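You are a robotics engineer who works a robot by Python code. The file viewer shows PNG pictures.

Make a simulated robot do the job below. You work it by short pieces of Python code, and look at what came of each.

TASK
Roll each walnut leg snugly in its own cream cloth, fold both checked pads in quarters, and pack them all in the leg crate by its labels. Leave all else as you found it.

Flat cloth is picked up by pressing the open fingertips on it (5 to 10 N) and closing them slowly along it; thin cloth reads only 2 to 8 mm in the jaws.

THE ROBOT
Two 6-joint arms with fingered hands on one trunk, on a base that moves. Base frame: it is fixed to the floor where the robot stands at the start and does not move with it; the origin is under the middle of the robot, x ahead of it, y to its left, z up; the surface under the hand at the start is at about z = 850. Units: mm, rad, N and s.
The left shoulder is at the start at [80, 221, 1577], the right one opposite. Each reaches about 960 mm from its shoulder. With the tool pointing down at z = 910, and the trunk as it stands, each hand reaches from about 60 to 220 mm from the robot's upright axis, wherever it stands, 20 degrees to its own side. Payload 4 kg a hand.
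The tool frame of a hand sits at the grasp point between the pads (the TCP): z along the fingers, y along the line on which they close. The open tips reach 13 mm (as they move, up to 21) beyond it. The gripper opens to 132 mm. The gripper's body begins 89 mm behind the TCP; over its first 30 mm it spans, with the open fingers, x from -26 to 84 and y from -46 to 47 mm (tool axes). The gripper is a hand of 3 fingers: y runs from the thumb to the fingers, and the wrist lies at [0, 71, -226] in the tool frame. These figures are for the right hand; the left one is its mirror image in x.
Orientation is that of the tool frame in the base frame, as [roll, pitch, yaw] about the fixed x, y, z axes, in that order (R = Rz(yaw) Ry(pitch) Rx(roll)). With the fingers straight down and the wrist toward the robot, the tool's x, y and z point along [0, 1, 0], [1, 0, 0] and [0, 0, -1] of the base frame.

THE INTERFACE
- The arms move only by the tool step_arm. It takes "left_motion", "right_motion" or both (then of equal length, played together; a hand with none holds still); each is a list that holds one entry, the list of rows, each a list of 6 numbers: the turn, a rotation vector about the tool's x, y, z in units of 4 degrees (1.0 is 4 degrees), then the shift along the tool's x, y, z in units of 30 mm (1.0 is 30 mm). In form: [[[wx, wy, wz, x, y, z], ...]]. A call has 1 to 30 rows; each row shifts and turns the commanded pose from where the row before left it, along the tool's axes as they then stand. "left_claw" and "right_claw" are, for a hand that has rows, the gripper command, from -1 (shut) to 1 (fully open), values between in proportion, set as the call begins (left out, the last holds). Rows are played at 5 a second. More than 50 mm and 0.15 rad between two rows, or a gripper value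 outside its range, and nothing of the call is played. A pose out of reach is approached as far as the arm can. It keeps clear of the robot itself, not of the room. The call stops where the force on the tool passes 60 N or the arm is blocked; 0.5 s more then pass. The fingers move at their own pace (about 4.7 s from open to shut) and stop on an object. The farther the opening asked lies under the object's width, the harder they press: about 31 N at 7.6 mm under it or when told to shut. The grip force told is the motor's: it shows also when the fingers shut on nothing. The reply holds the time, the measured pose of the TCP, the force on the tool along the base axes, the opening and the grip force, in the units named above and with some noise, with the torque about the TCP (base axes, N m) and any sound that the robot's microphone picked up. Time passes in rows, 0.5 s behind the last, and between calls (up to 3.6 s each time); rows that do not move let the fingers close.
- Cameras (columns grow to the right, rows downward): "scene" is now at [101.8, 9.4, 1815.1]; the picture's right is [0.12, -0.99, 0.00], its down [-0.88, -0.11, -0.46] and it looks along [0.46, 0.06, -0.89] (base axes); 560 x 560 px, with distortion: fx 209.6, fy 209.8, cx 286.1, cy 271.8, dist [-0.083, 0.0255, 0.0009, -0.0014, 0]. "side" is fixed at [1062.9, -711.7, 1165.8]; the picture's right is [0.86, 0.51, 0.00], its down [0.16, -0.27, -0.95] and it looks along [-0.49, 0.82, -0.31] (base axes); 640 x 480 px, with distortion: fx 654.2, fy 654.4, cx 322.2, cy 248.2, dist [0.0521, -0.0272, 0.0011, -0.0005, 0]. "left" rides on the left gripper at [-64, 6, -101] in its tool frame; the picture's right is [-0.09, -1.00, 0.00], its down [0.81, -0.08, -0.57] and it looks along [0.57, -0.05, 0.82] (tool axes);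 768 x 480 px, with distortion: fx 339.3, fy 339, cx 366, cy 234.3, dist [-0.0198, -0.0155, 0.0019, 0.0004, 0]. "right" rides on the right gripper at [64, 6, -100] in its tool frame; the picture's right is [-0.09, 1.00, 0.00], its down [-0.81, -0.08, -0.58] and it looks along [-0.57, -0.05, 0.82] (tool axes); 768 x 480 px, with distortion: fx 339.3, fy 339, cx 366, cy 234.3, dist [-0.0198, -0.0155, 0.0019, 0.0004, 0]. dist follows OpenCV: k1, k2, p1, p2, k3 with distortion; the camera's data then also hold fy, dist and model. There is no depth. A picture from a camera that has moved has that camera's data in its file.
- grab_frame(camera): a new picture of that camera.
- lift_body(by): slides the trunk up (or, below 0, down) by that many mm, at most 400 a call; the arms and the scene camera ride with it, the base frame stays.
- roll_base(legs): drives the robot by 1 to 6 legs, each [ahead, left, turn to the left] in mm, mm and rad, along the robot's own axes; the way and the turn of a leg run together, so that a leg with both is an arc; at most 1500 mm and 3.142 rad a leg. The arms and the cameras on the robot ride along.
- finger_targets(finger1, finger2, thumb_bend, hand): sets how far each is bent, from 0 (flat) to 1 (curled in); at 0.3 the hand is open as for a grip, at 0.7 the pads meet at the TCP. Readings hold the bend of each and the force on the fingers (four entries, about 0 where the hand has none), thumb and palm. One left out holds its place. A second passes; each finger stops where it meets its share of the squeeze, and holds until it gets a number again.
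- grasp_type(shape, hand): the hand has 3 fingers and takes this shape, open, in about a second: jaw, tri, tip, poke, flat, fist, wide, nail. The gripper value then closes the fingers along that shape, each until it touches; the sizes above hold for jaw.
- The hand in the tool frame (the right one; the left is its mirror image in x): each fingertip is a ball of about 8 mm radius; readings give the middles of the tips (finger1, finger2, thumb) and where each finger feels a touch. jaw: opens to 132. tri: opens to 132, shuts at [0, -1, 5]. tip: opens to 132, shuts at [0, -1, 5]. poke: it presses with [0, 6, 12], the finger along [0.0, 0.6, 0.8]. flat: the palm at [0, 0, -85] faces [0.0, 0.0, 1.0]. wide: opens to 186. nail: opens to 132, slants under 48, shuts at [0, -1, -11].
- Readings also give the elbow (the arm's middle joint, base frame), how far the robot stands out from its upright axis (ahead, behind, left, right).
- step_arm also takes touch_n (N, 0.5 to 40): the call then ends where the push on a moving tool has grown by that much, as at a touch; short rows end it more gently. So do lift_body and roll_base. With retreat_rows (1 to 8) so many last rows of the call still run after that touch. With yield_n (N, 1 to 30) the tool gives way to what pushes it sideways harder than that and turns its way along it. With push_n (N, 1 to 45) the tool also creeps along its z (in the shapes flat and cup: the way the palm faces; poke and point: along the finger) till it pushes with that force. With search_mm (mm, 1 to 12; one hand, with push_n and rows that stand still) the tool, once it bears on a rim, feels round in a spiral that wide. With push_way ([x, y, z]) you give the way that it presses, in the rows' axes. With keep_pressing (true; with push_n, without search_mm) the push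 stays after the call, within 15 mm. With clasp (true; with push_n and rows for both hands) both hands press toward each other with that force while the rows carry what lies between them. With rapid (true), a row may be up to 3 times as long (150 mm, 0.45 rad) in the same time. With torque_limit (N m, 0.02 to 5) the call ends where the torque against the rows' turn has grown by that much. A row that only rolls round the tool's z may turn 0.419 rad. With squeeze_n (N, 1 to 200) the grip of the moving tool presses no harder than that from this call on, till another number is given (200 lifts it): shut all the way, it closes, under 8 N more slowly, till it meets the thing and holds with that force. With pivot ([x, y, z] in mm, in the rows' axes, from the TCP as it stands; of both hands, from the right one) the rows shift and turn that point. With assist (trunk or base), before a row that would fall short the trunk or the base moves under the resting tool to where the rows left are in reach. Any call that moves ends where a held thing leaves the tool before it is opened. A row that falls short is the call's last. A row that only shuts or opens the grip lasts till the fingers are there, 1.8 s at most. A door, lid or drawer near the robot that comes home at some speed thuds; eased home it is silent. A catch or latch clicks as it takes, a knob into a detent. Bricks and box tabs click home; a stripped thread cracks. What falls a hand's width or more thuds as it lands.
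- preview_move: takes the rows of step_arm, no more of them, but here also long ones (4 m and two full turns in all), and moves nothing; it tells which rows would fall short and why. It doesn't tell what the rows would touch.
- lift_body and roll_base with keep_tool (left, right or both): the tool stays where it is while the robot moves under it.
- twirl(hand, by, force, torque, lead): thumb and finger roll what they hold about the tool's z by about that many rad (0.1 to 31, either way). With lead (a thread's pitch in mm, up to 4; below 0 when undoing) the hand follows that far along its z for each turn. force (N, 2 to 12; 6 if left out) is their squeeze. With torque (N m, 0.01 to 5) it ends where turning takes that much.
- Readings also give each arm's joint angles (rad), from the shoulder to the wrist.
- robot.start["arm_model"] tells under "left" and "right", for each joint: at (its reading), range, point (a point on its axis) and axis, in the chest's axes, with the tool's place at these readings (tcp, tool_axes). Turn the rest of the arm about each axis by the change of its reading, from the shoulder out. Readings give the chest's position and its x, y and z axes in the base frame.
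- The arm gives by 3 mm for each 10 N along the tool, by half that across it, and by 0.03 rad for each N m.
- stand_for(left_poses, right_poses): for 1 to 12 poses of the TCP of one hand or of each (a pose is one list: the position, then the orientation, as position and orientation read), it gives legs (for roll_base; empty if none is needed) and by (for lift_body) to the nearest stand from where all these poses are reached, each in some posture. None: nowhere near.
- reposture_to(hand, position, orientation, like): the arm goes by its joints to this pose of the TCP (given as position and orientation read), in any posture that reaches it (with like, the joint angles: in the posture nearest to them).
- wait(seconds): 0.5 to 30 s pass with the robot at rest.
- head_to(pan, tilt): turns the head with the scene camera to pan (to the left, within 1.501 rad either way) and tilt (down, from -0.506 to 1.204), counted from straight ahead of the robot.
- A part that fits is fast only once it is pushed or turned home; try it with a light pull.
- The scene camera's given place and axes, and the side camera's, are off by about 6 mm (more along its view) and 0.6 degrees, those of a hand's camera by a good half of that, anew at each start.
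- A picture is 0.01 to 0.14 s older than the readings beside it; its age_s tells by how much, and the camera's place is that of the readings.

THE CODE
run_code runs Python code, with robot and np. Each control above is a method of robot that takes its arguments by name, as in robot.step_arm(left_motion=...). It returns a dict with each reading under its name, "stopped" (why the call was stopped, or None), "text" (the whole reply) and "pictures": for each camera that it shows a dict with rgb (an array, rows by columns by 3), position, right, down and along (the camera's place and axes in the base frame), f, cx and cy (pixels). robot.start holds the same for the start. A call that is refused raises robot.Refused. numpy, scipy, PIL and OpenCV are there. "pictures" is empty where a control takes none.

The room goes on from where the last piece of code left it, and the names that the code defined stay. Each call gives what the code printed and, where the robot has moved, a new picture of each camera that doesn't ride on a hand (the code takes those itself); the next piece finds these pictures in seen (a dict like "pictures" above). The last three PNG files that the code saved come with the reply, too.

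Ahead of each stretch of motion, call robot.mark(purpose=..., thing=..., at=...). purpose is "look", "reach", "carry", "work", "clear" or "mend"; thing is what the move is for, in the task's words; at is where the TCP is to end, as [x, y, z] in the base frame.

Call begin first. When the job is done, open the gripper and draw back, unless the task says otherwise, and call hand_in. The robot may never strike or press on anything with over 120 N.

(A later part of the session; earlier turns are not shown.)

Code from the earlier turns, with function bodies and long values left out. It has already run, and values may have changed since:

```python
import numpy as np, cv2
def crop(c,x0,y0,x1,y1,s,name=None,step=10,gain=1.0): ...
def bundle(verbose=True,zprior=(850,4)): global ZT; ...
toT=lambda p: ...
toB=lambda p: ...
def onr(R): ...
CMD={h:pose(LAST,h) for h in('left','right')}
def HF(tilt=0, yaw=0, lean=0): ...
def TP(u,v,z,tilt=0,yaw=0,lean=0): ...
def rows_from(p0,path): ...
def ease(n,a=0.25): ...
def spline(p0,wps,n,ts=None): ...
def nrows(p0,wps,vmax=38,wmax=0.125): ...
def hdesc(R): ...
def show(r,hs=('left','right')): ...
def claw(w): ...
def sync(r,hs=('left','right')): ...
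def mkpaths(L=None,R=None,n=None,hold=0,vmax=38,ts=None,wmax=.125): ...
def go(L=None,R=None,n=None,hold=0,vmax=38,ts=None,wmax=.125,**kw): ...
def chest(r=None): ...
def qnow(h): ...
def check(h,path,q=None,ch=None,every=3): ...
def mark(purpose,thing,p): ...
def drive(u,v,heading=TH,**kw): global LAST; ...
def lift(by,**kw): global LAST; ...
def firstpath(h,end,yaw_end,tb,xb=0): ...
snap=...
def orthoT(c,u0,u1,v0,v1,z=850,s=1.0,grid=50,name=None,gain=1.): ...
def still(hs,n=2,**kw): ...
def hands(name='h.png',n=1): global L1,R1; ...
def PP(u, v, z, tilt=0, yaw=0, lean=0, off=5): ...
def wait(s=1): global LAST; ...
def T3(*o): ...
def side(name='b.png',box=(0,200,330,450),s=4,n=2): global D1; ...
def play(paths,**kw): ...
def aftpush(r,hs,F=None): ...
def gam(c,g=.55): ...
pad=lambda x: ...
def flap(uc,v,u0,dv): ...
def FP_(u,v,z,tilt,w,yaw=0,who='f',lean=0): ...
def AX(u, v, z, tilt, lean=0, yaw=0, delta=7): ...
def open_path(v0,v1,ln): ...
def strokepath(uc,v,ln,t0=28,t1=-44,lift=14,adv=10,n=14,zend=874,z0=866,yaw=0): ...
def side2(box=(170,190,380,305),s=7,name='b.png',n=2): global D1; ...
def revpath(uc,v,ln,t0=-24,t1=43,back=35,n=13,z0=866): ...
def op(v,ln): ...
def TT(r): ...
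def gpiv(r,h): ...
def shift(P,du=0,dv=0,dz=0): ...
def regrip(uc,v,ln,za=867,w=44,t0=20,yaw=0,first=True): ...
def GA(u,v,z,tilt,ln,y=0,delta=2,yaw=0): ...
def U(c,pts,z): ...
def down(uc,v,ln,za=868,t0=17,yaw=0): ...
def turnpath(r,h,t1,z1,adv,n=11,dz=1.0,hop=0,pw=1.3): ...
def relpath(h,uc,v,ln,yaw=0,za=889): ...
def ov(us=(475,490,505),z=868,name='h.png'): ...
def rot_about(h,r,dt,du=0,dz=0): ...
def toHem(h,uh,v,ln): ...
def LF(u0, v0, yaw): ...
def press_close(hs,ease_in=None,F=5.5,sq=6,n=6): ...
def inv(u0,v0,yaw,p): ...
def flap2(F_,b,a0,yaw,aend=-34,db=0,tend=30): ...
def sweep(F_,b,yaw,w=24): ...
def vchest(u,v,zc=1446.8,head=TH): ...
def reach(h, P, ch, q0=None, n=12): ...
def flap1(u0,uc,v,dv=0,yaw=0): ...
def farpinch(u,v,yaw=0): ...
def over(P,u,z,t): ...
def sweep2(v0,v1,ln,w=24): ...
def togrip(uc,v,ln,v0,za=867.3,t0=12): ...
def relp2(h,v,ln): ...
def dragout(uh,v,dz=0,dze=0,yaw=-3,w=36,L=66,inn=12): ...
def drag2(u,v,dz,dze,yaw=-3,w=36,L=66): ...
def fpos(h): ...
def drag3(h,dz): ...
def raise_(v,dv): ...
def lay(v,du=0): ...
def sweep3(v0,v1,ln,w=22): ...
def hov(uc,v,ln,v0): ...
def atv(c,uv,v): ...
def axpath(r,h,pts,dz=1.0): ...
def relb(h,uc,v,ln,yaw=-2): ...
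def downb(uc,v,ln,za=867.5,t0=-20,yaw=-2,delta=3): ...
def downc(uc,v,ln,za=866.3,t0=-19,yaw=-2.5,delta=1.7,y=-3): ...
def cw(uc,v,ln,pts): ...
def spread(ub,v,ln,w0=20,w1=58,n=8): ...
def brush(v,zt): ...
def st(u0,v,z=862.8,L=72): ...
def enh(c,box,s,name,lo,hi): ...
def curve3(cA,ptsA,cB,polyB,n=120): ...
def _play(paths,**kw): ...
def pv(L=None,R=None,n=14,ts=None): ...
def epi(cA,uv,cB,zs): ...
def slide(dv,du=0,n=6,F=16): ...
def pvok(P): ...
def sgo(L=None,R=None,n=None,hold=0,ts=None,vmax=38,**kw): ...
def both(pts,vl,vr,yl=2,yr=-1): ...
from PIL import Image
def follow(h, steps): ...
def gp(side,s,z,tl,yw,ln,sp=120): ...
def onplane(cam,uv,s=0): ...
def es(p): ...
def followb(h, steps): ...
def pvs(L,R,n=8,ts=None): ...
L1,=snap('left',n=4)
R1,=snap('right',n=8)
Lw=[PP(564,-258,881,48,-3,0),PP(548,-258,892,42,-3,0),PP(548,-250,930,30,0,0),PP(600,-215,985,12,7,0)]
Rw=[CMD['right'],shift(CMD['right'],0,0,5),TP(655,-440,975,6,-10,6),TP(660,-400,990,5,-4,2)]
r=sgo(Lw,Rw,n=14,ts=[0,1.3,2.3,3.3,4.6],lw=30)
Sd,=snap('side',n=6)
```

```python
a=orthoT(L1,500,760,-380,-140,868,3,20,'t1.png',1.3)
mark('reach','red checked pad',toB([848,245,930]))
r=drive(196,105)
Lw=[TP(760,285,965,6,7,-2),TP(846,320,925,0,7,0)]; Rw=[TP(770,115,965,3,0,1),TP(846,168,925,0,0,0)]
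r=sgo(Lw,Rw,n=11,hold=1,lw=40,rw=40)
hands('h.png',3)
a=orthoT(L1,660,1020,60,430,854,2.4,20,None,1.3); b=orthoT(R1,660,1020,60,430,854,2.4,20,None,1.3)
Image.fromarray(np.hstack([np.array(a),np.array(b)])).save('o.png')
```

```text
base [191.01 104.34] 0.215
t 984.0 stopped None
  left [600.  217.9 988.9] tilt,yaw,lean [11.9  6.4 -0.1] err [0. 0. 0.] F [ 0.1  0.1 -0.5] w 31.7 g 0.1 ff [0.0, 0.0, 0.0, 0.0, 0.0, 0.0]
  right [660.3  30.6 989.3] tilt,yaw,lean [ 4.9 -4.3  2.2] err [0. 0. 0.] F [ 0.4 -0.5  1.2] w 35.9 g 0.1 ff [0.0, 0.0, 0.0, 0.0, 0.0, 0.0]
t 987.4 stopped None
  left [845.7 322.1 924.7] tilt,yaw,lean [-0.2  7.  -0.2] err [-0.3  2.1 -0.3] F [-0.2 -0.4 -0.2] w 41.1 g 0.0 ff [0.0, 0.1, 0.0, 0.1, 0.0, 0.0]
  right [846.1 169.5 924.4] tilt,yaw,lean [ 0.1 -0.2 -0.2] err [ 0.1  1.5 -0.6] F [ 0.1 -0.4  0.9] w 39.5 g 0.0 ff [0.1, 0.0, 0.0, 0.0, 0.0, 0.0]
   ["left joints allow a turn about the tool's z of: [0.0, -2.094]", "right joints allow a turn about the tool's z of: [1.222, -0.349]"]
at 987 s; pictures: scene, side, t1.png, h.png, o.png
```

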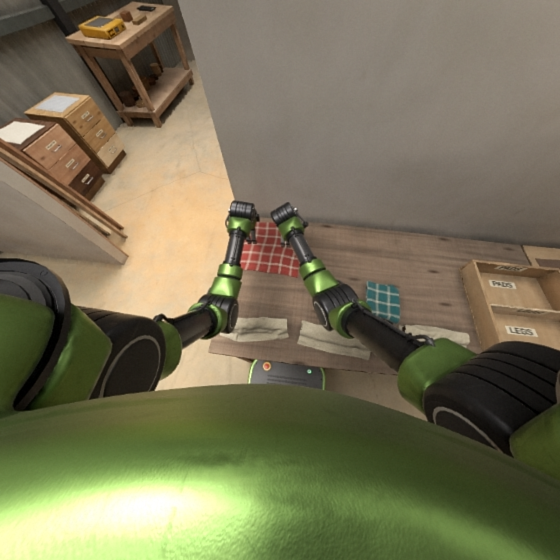

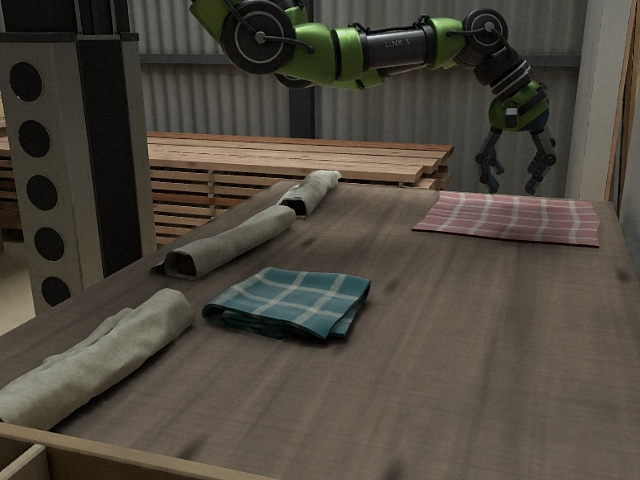

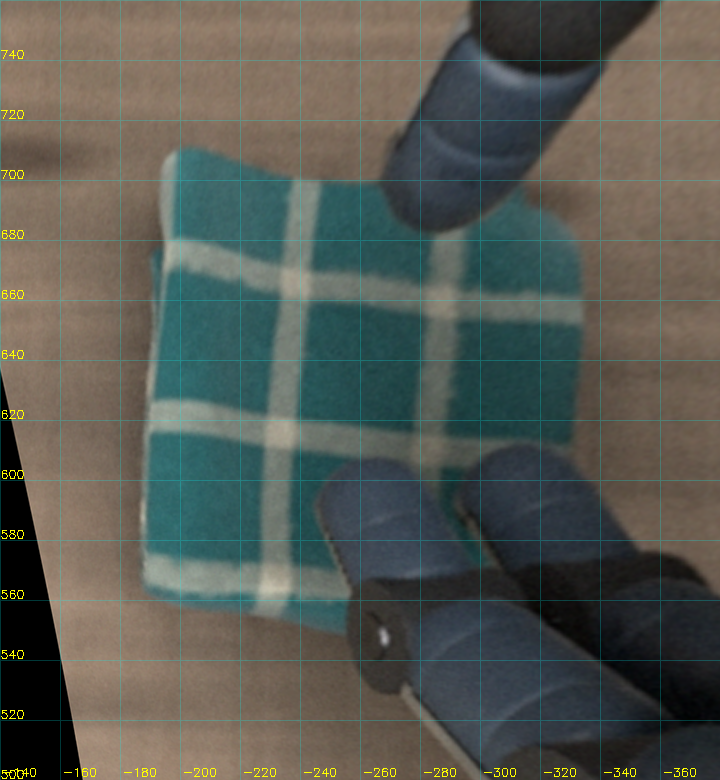

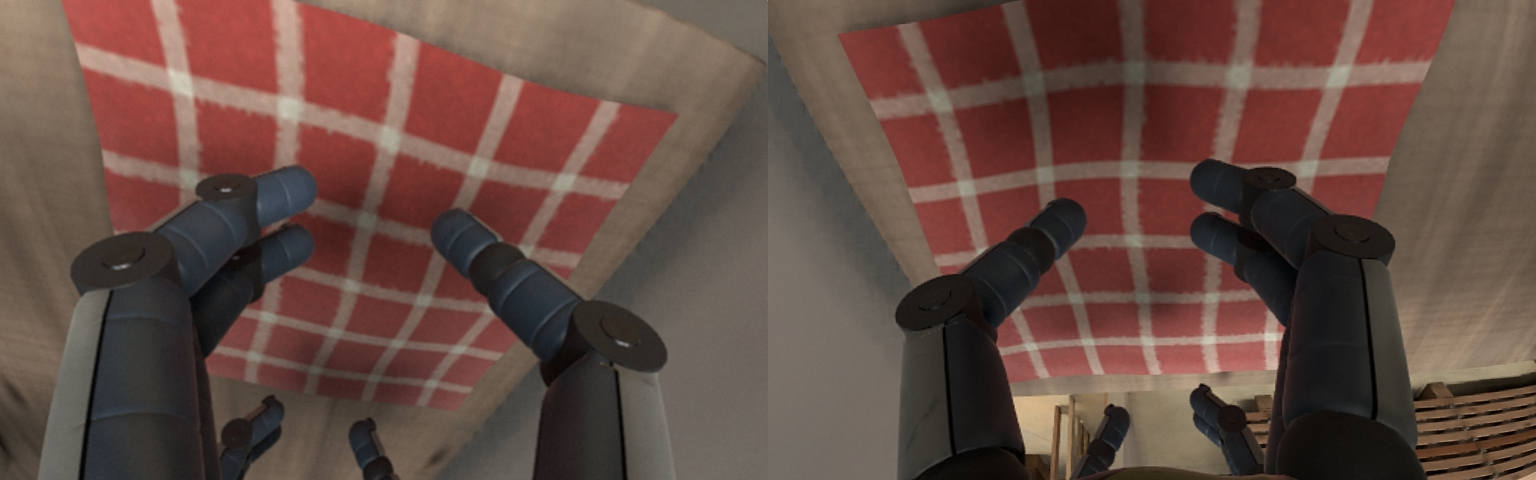

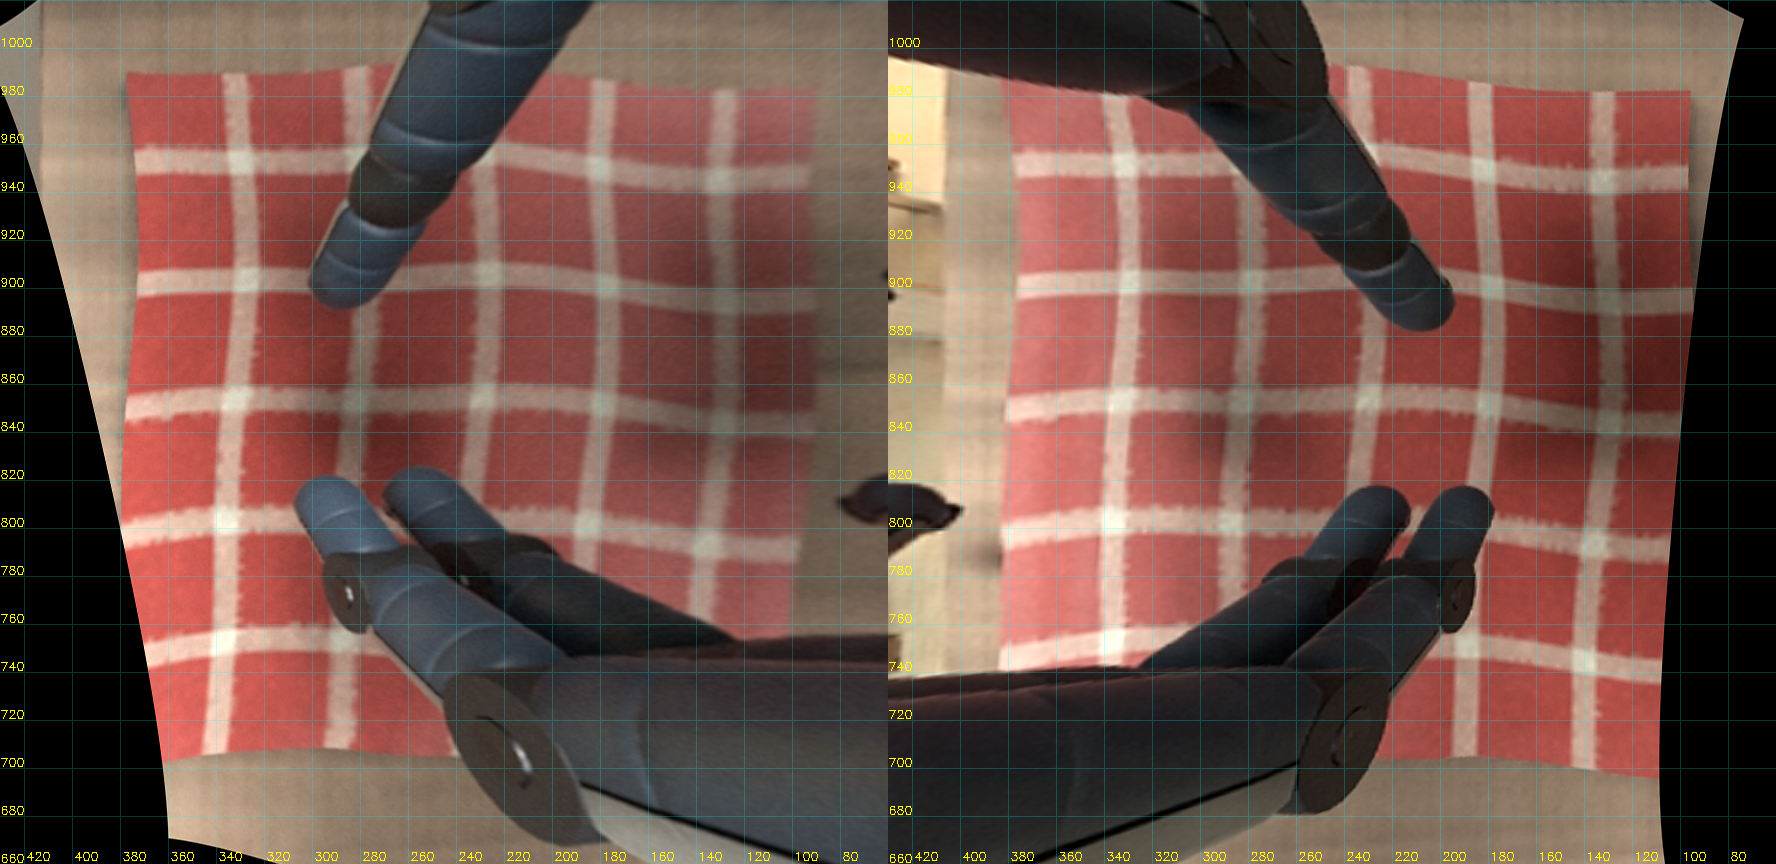

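```python
Lw=TP(854.5,315,870,0,7,0); Rw=TP(850,163,870,0,0,0)
mark('reach','red checked pad',Lw)
r=sgo(Lw,Rw,n=5,lw=37,rw=37)
r=press_close(['left','right'],None,F=5.5,sq=12,n=8)
hands('h.png',2)
Sd,=snap('side',n=3)
crop(Sd,400,130,620,270,4.5,'d.png',step=50,gain=1.4)
```

```text
t 988.8 stopped None
  left [854.4 317.1 870.3] tilt,yaw,lean [-0.2  7.  -0.1] err [-0.1  2.1  0.3] F [ 0.3 -0.2 -0.1] w 37.7 g 0.1 ff [0.1, 0.1, 0.0, 0.0, 0.1, 0.0]
  right [850.2 165.  869.6] tilt,yaw,lean [ 0.1 -0.2 -0.2] err [ 0.2  2.  -0.4] F [ 0.8 -0.5  1.1] w 37.2 g 0.1 ff [0.1, 0.0, 0.0, 0.1, 0.1, 0.0]
   ["left joints allow a turn about the tool's z of: [0.0, -2.094]", "right joints allow a turn about the tool's z of: [0.698, -0.349]"]
t 989.7 stopped None
  left [854.6 317.  866.9] tilt,yaw,lean [-0.1  7.  -0.2] err [ 0.1  2.  -3.1] F [-0.9 -0.7  4.5] w 37.7 g 0.1 ff [0.0, 0.1, 0.0, 0.0, 0.1, 0.0]
  right [850.2 164.8 867.8] tilt,yaw,lean [ 0.1 -0.2 -0.2] err [ 0.2  1.8 -2.2] F [ 1.1 -0.3  3.7] w 37.2 g 0.1 ff [0.0, 0.0, 0.1, 0.0, 0.1, 0.1]
   ['left_mean force: [-0.27, -0.37, 1.9]', 'right_mean force: [1.26, -0.49, 2.14]', "left joints allow a turn about the tool's z of: [0.0, -1.92]", "right joints allow a turn about the tool's z of: [0.698, -0.349]"]
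t 993.5 stopped None
  left [855.  316.1 866.9] tilt,yaw,lean [-0.   6.9 -0.2] err [ 0.4 -0.8  1.6] F [-0.  -1.4  5.5] w 0.0 g 11.7 ff [0.1, 0.0, 0.1, 0.0, 0.0, 0.0]
  right [850.4 165.2 867.2] tilt,yaw,lean [ 0.2 -0.2 -0.2] err [0.2 0.5 1. ] F [1.  0.2 5.8] w 3.4 g 11.3 ff [0.1, 0.1, 0.0, 0.0, 0.0, 0.0]
   ['left_mean force: [0.01, -1.78, 4.79]', 'right_mean force: [0.27, 0.61, 4.9]', "left joints allow a turn about the tool's z of: [0.0, -1.92]", "right joints allow a turn about the tool's z of: [0.698, -0.349]"]
   tips left [[847.0, 327.1, 862.1], [850.4, 303.3, 862.0], [864.6, 317.5, 862.8]] gap 16.0
   tips right [[844.5, 152.3, 862.0], [839.6, 177.4, 861.3], [861.7, 165.4, 863.3]] gap 19.7
at 994 s; pictures: scene, side, h.png, d.png
```

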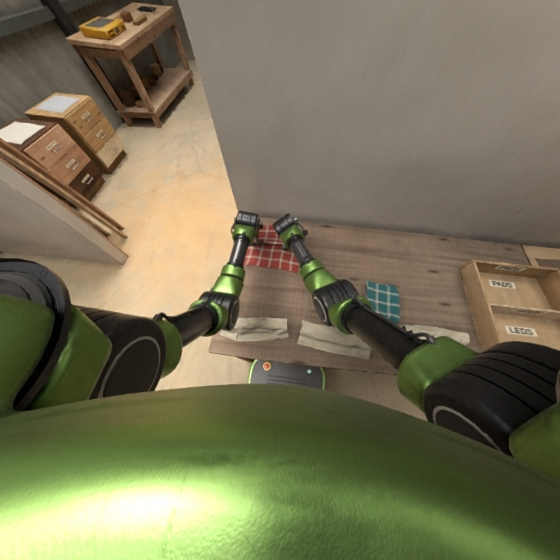

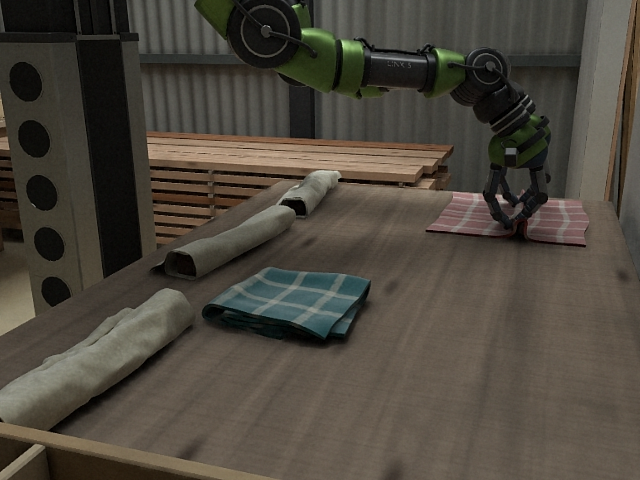

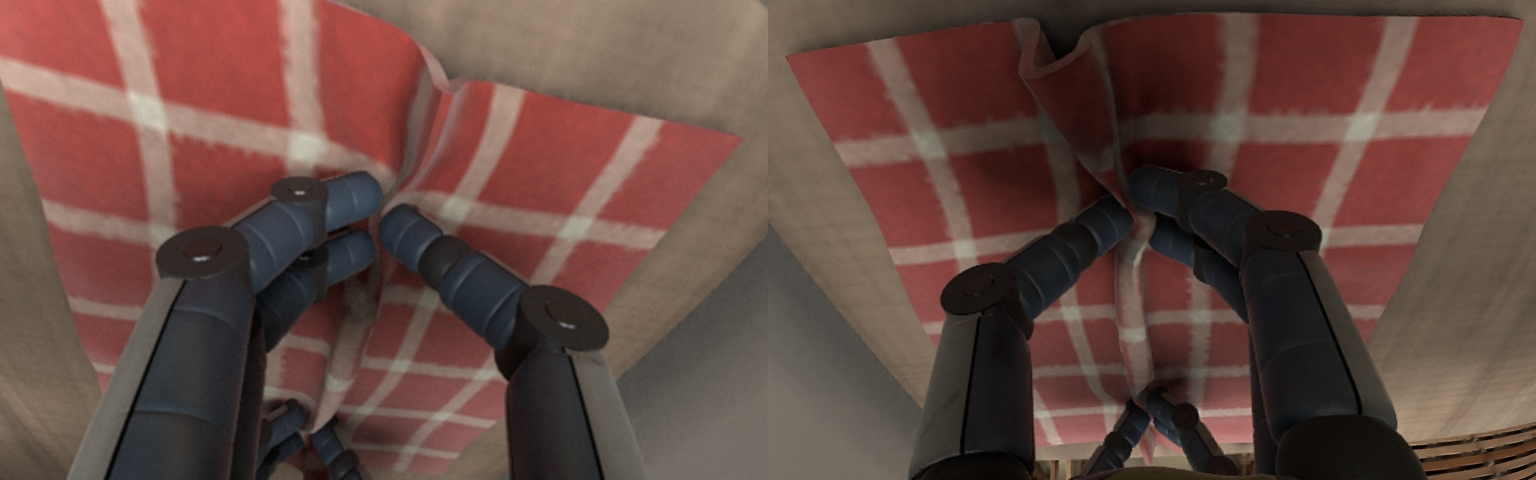

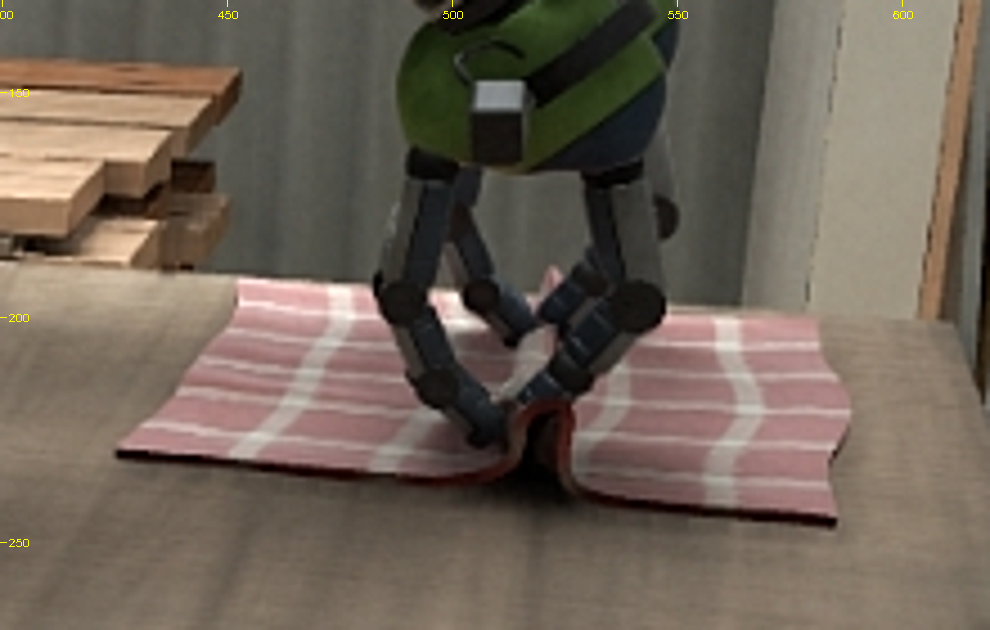

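```python
Lw=[TP(854.5,314,900,0,7,0),TP(854,312,1008,0,7,0)]; Rw=[TP(850,163,900,0,0,0),TP(850,160,1008,0,0,0)]
mark('work','red checked pad',Lw[-1])
r=sgo(Lw,Rw,n=9,hold=2); TT(r)
hands('h.png',2)
Sd,=snap('side',n=3)
crop(Sd,420,60,620,270,4.5,'d.png',step=50,gain=1.4)
for (u,v) in[(740,240),(740,180),(680,200)]:
    print(u,v)
    followb('left',[(TP(660,v+75,890,45,7,0),191,104,1454),(TP(680,v+40,960,15,45,0),191,104,1454),(TP(u,v,875,0,90,0),191,104,1454),(TP(u,v,1010,0,90,0),191,104,1454)])
```

```text
t 996.0 stopped None
  left [ 853.1  312.5 1006.3] tilt,yaw,lean [-0.2  6.9 -0.2] err [-0.9  0.5 -1.7] F [-0.  -1.4 -0.2] w 0.0 g 11.9 ff [0.0, 0.1, 0.1, 0.0, 0.0, 0.1]
  right [ 850.1  159.5 1007.4] tilt,yaw,lean [ 0.1 -0.2 -0.2] err [ 0.1 -0.5 -0.6] F [0.7 0.4 0.5] w 2.3 g 12.1 ff [0.1, 0.1, 0.1, 0.0, 0.0, 0.0]
   ['left_mean force: [0.33, -1.34, -0.29]', 'right_mean force: [0.47, 0.53, 0.53]', "left joints allow a turn about the tool's z of: [0.0, -1.571]", "right joints allow a turn about the tool's z of: [1.745, -0.175]"]
   tips left [[847.5, 323.6, 1001.1], [849.3, 299.9, 1001.9], [862.7, 313.8, 1002.2]] gap 14.4
   tips right [[844.0, 147.5, 1001.9], [841.9, 171.3, 1002.1], [858.9, 160.1, 1004.2]] gap 16.0
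740 240
    ([-0.19, -0.5, 1.86, -1.91, -0.33, -1.19], 0.0)
    ([-0.39, -0.08, 2.0, -0.87, -1.48, -2.08], 0.0)
    ([-0.32, 0.3, 1.36, -0.69, -1.85, -1.38], 0.0)
    ([-0.32, 0.36, 1.67, -0.8, -2.01, -1.66], 0.145)
740 180
    ([-0.48, -0.45, 1.83, -1.68, -0.61, -1.37], 0.0)
    ([-0.54, -0.0, 1.92, -0.92, -1.58, -1.99], 0.0)
    ([-0.43, 0.37, 1.27, -0.66, -1.89, -1.27], 0.0)
    ([-0.43, 0.42, 1.59, -0.79, -2.01, -1.55], 0.21)
680 200
    ([-0.39, -0.47, 1.85, -1.73, -0.52, -1.34], 0.0)
    ([-0.5, -0.03, 1.95, -0.91, -1.55, -2.02], 0.0)
    ([-0.44, 0.19, 1.52, -0.68, -1.96, -1.31], 0.0)
    ([-0.45, 0.27, 1.82, -0.83, -2.01, -1.61], 0.299)
at 997 s; pictures: scene, side, h.png, d.png
```

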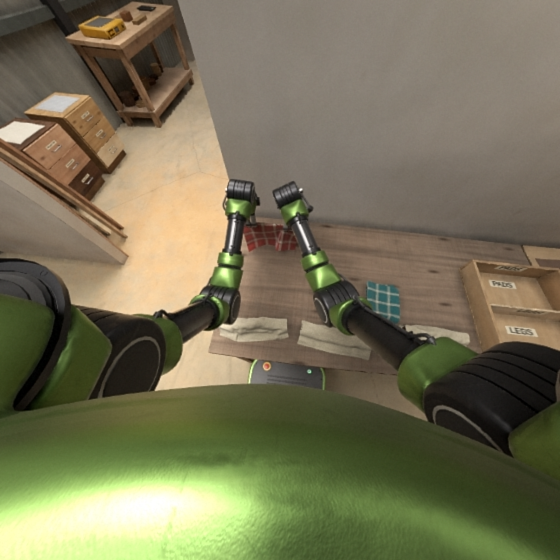

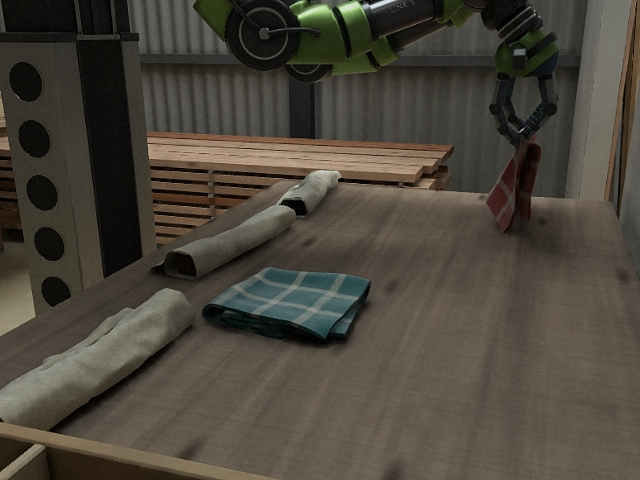

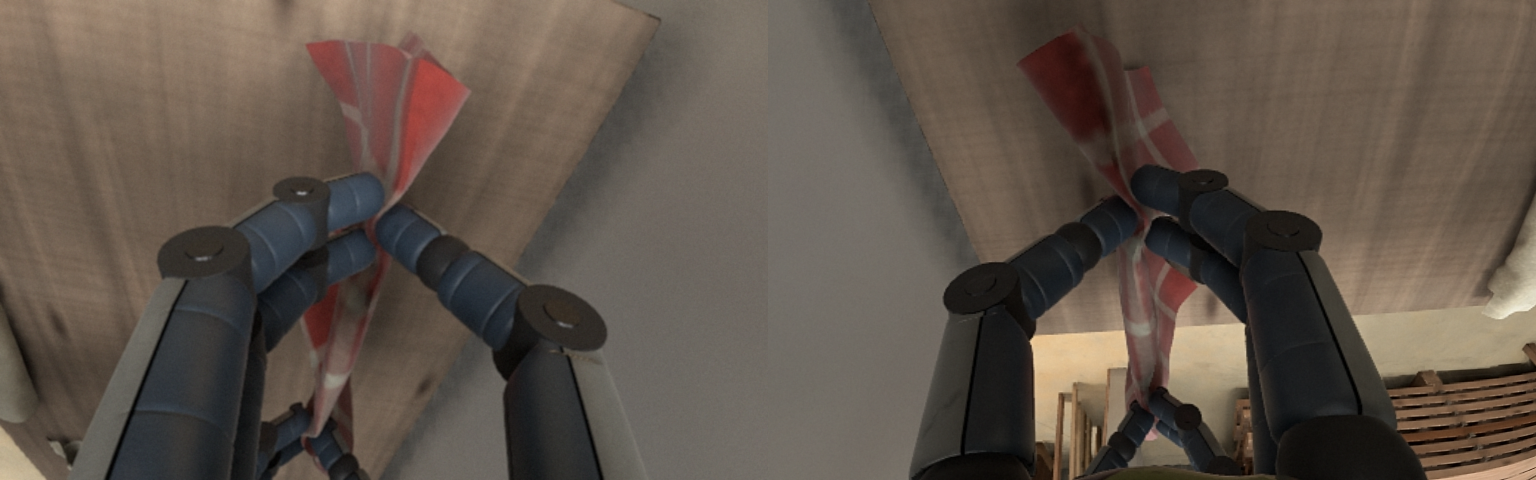

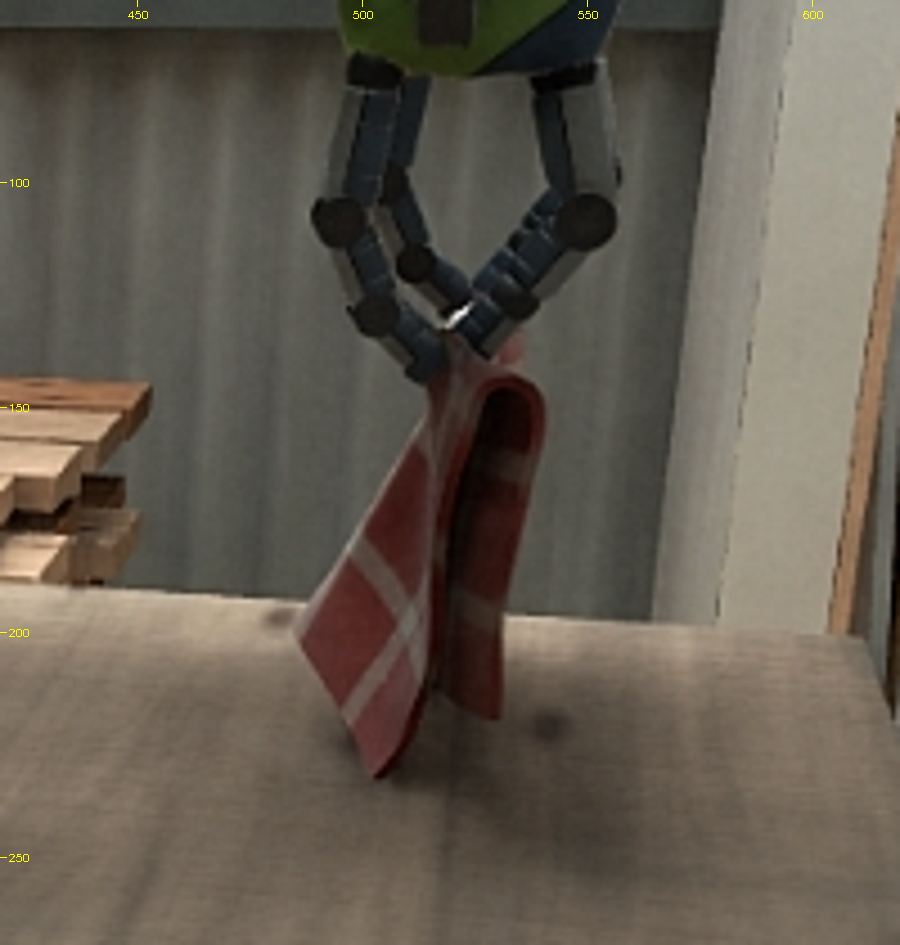

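```python
pts=[(825,1003,22),(785,990,36),(745,970,43),(712,946,45)]
Lw=[PP(u+3,314,z,t,6,0) for u,z,t in pts]; Rw=[PP(u,159,z,t,0,0) for u,z,t in pts]
mark('work','red checked pad',Lw[-1])
r=sgo(Lw,Rw,n=11,hold=1); TT(r)
hands('h.png',2)
Sd,=snap('side',n=3)
crop(Sd,380,100,580,270,4.5,'d.png',step=50,gain=1.4)
```

```text
t 999.5 stopped None
  left [711.  313.2 948.5] tilt,yaw,lean [45.1  5.8 -0.2] err [-0.5 -0.4 -1. ] F [-0.6 -1.6 -2. ] w 0.0 g 12.0 ff [0.0, 0.0, 0.1, 0.0, 0.0, 0.1]
  right [707.7 158.8 948.9] tilt,yaw,lean [44.7  0.1 -0.2] err [-0.7 -0.2 -0.6] F [0.4 1.2 2. ] w 2.1 g 11.5 ff [0.0, 0.0, 0.0, 0.0, 0.0, 0.1]
   ["left joints allow a turn about the tool's z of: [0.0, -0.873]", "right joints allow a turn about the tool's z of: [0.873, -0.698]"]
   tips left [[708.9, 324.5, 941.7], [711.6, 301.2, 941.6], [720.7, 314.4, 952.5]] gap 15.0
   tips right [[707.3, 146.8, 940.7], [705.0, 171.4, 940.5], [716.2, 159.4, 952.8]] gap 15.8
at 999 s; pictures: scene, side, h.png, d.png
```

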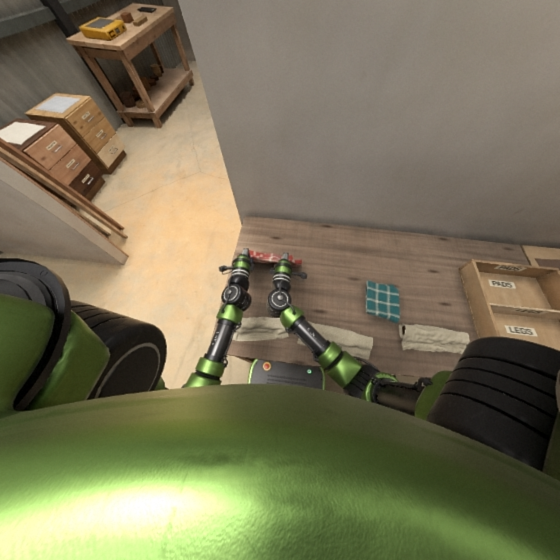

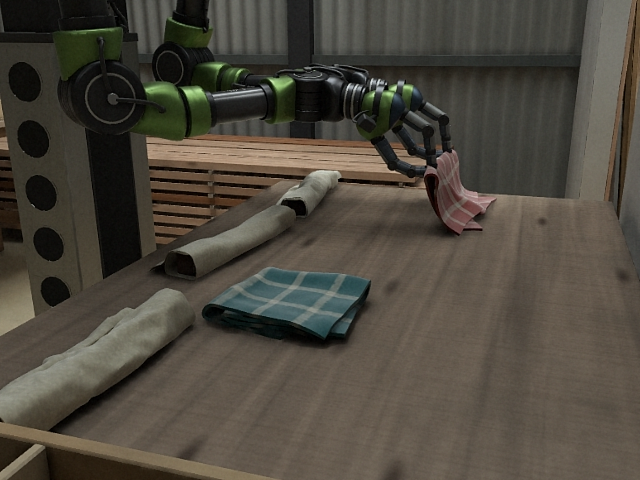

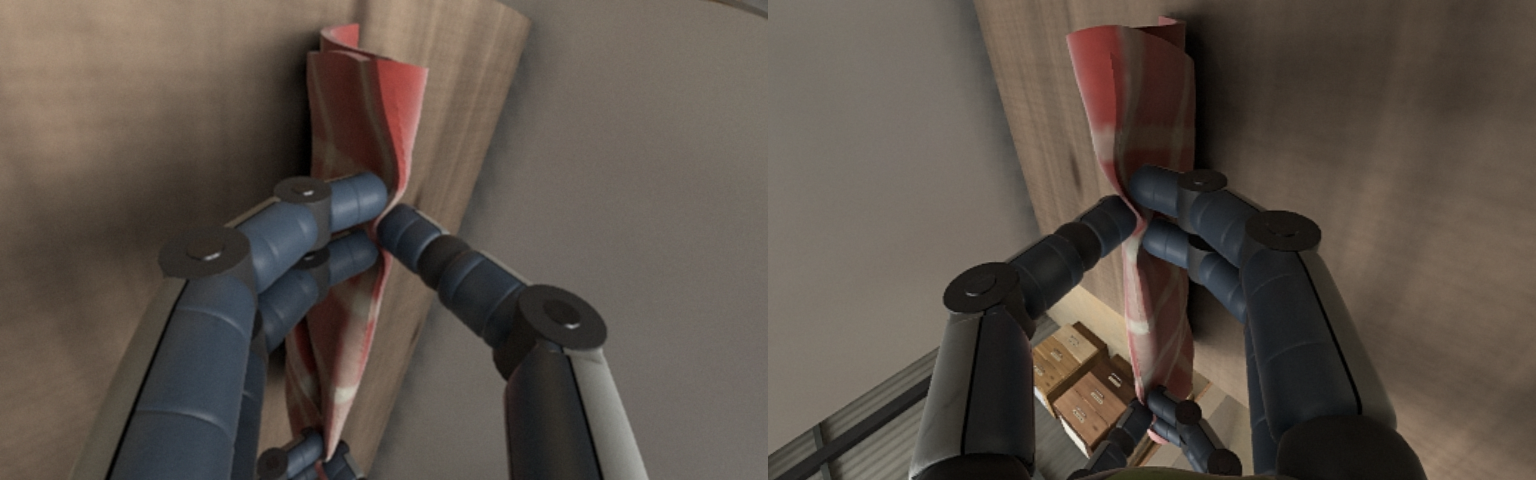

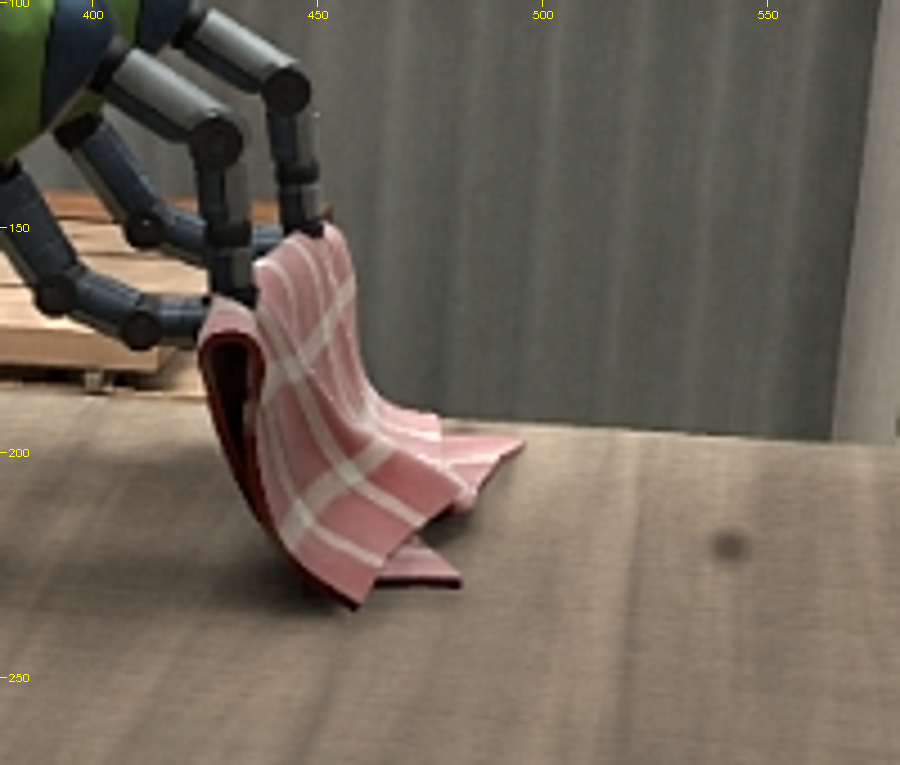

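```python
pts=[(680,915,45),(652,888,45),(634,873,45)]
Lw=[PP(u+3,314,z,t,4,0) for u,z,t in pts]; Rw=[PP(u,159,z,t,0,0) for u,z,t in pts]
mark('work','red checked pad',Lw[-1])
r=sgo(Lw,Rw,n=8,hold=1); TT(r)
hands('h.png',2)
Sd,Sc=snap('side','scene',n=3)
crop(Sd,340,130,540,270,5,'d.png',step=50,gain=1.4)
a=orthoT(Sc,560,900,40,440,858,2.4,20,'o.png',1.0)
```

```text
t 1001.7 stopped None
  left [632.6 313.7 875.7] tilt,yaw,lean [45.   3.9 -0.3] err [-0.8 -0.1 -0.8] F [-0.4 -2.2 -1.7] w 0.0 g 11.8 ff [0.0, 0.0, 0.1, 0.0, 0.0, 0.0]
  right [629.8 158.3 876.8] tilt,yaw,lean [45.2 -0.  -0.1] err [-0.7 -0.7  0.3] F [0.7 1.3 2. ] w 2.1 g 12.0 ff [0.1, 0.0, 0.0, 0.0, 0.0, 0.0]
   ["left joints allow a turn about the tool's z of: [0.0, -4.712]", "right joints allow a turn about the tool's z of: [4.887, -0.873]"]
   tips left [[630.9, 325.0, 868.9], [632.9, 301.6, 868.8], [642.4, 314.5, 879.7]] gap 15.0
   tips right [[629.4, 146.3, 868.6], [627.2, 170.9, 868.4], [638.3, 158.9, 880.8]] gap 15.8
at 1002 s; pictures: scene, side, h.png, d.png, o.png
```

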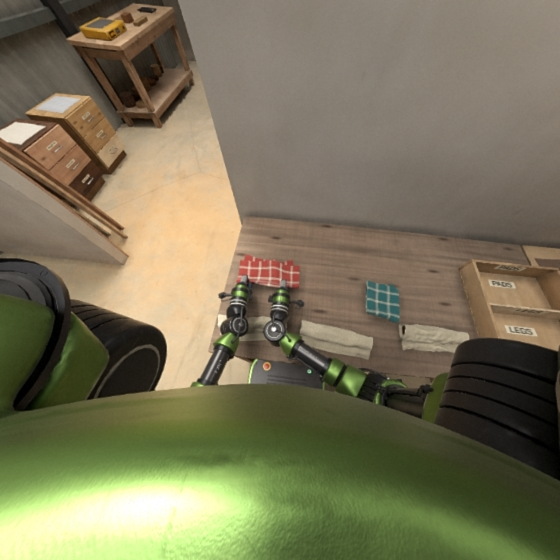

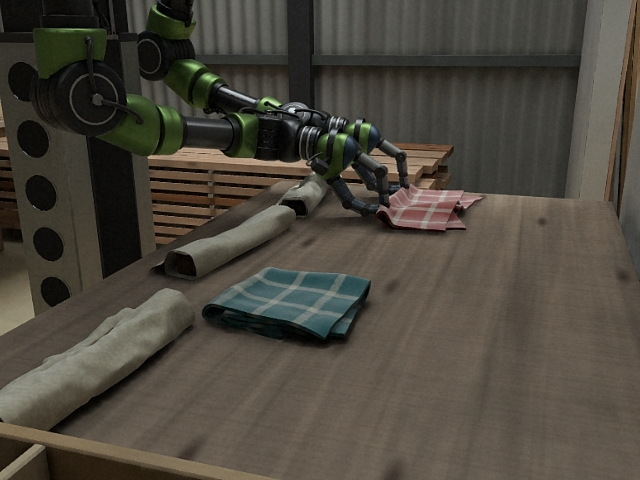

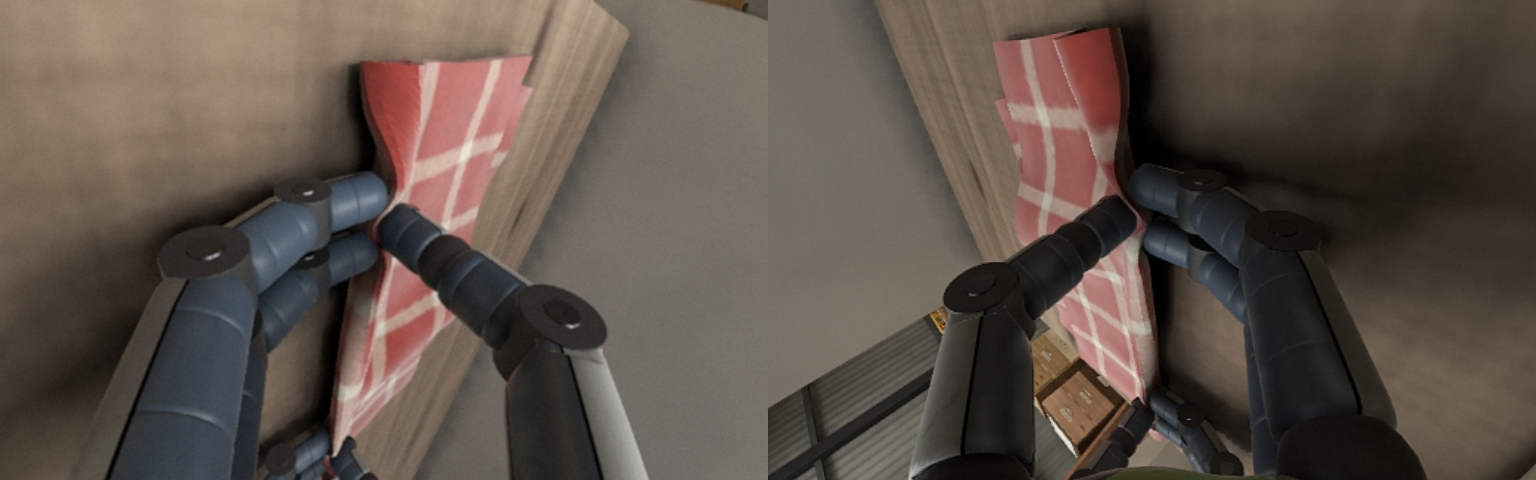

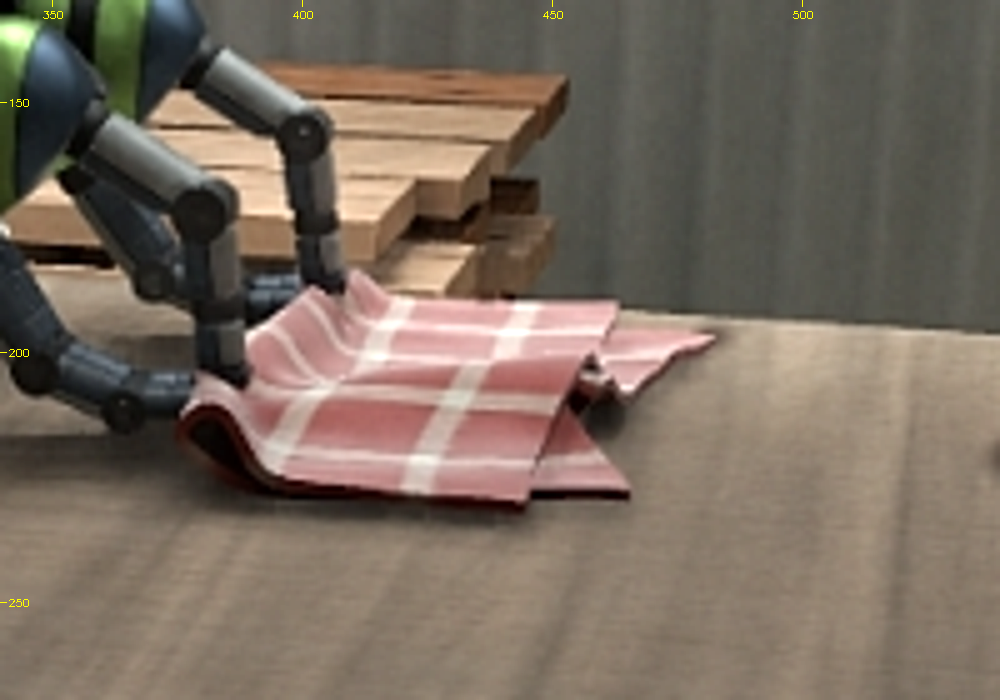

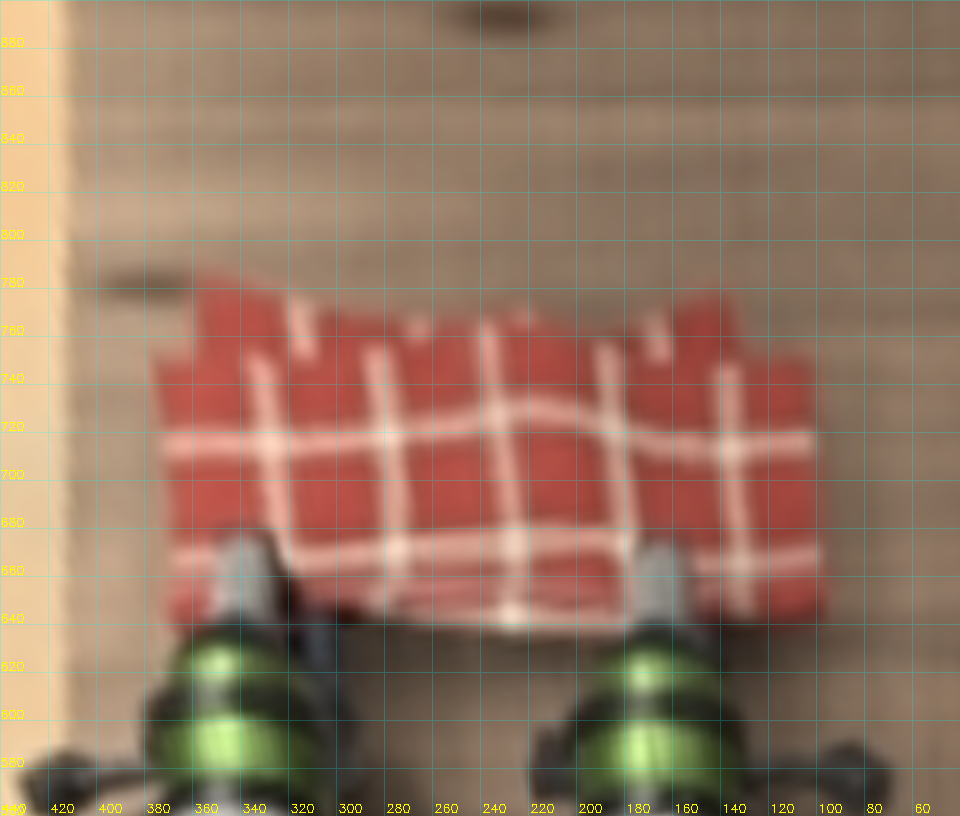

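```python
Lw=[PP(635,314,873,44,4,0),PP(620,314,884,38,6,0),PP(622,305,925,22,25,-3),TP(660,275,950,6,62,-5),TP(695,245,935,0,88,-4)]
Rw=[PP(632,159,873,44,0,0),PP(617,159,884,38,0,0),PP(615,130,925,25,-2,2),TP(620,50,960,12,-8,6),TP(630,0,970,8,-12,8)]
ts=[0,1.2,2.2,3.4,5.2,6.6]
print(pvs(Lw,Rw,22,ts))
mark('clear','red checked pad',Lw[-1])
r=sgo(Lw,Rw,n=22,ts=ts,hold=1,lw=44,rw=36); TT(r)
hands('h.png',3)
Sd,Sc=snap('side','scene',n=3)
crop(Sd,340,130,540,270,5,'d.png',step=50,gain=1.4)
a=orthoT(L1,560,860,60,420,860,2.6,20,'o.png',1.2)
```

```text
every row is in reach
t 1007.0 stopped None
  left [694.2 245.3 933.6] tilt,yaw,lean [ 0.2 88.1 -3.8] err [-0.8  0.3 -1.4] F [-0.1  0.   0.3] w 44.5 g 0.1 ff [0.0, 0.1, 0.0, 0.0, 0.1, 0.1]
  right [629.2  -1.2 969.7] tilt,yaw,lean [  8.  -11.9   7.8] err [-0.8 -1.2 -0.3] F [ 0.2 -0.2  1. ] w 36.4 g 0.1 ff [0.1, 0.1, 0.1, 0.0, 0.1, 0.0]
   ["left joints allow a turn about the tool's z of: [1.571, 0.0]", "right joints allow a turn about the tool's z of: [1.222, -0.349]"]
   tips left [[682.2, 216.0, 927.3], [706.1, 214.7, 930.0], [694.8, 276.5, 929.9]] gap 61.1
   tips right [[602.7, -6.1, 959.4], [607.5, 17.3, 961.7], [656.1, -6.6, 969.5]] gap 53.1
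at 1007 s; pictures: scene, side, h.png, d.png, o.png
```

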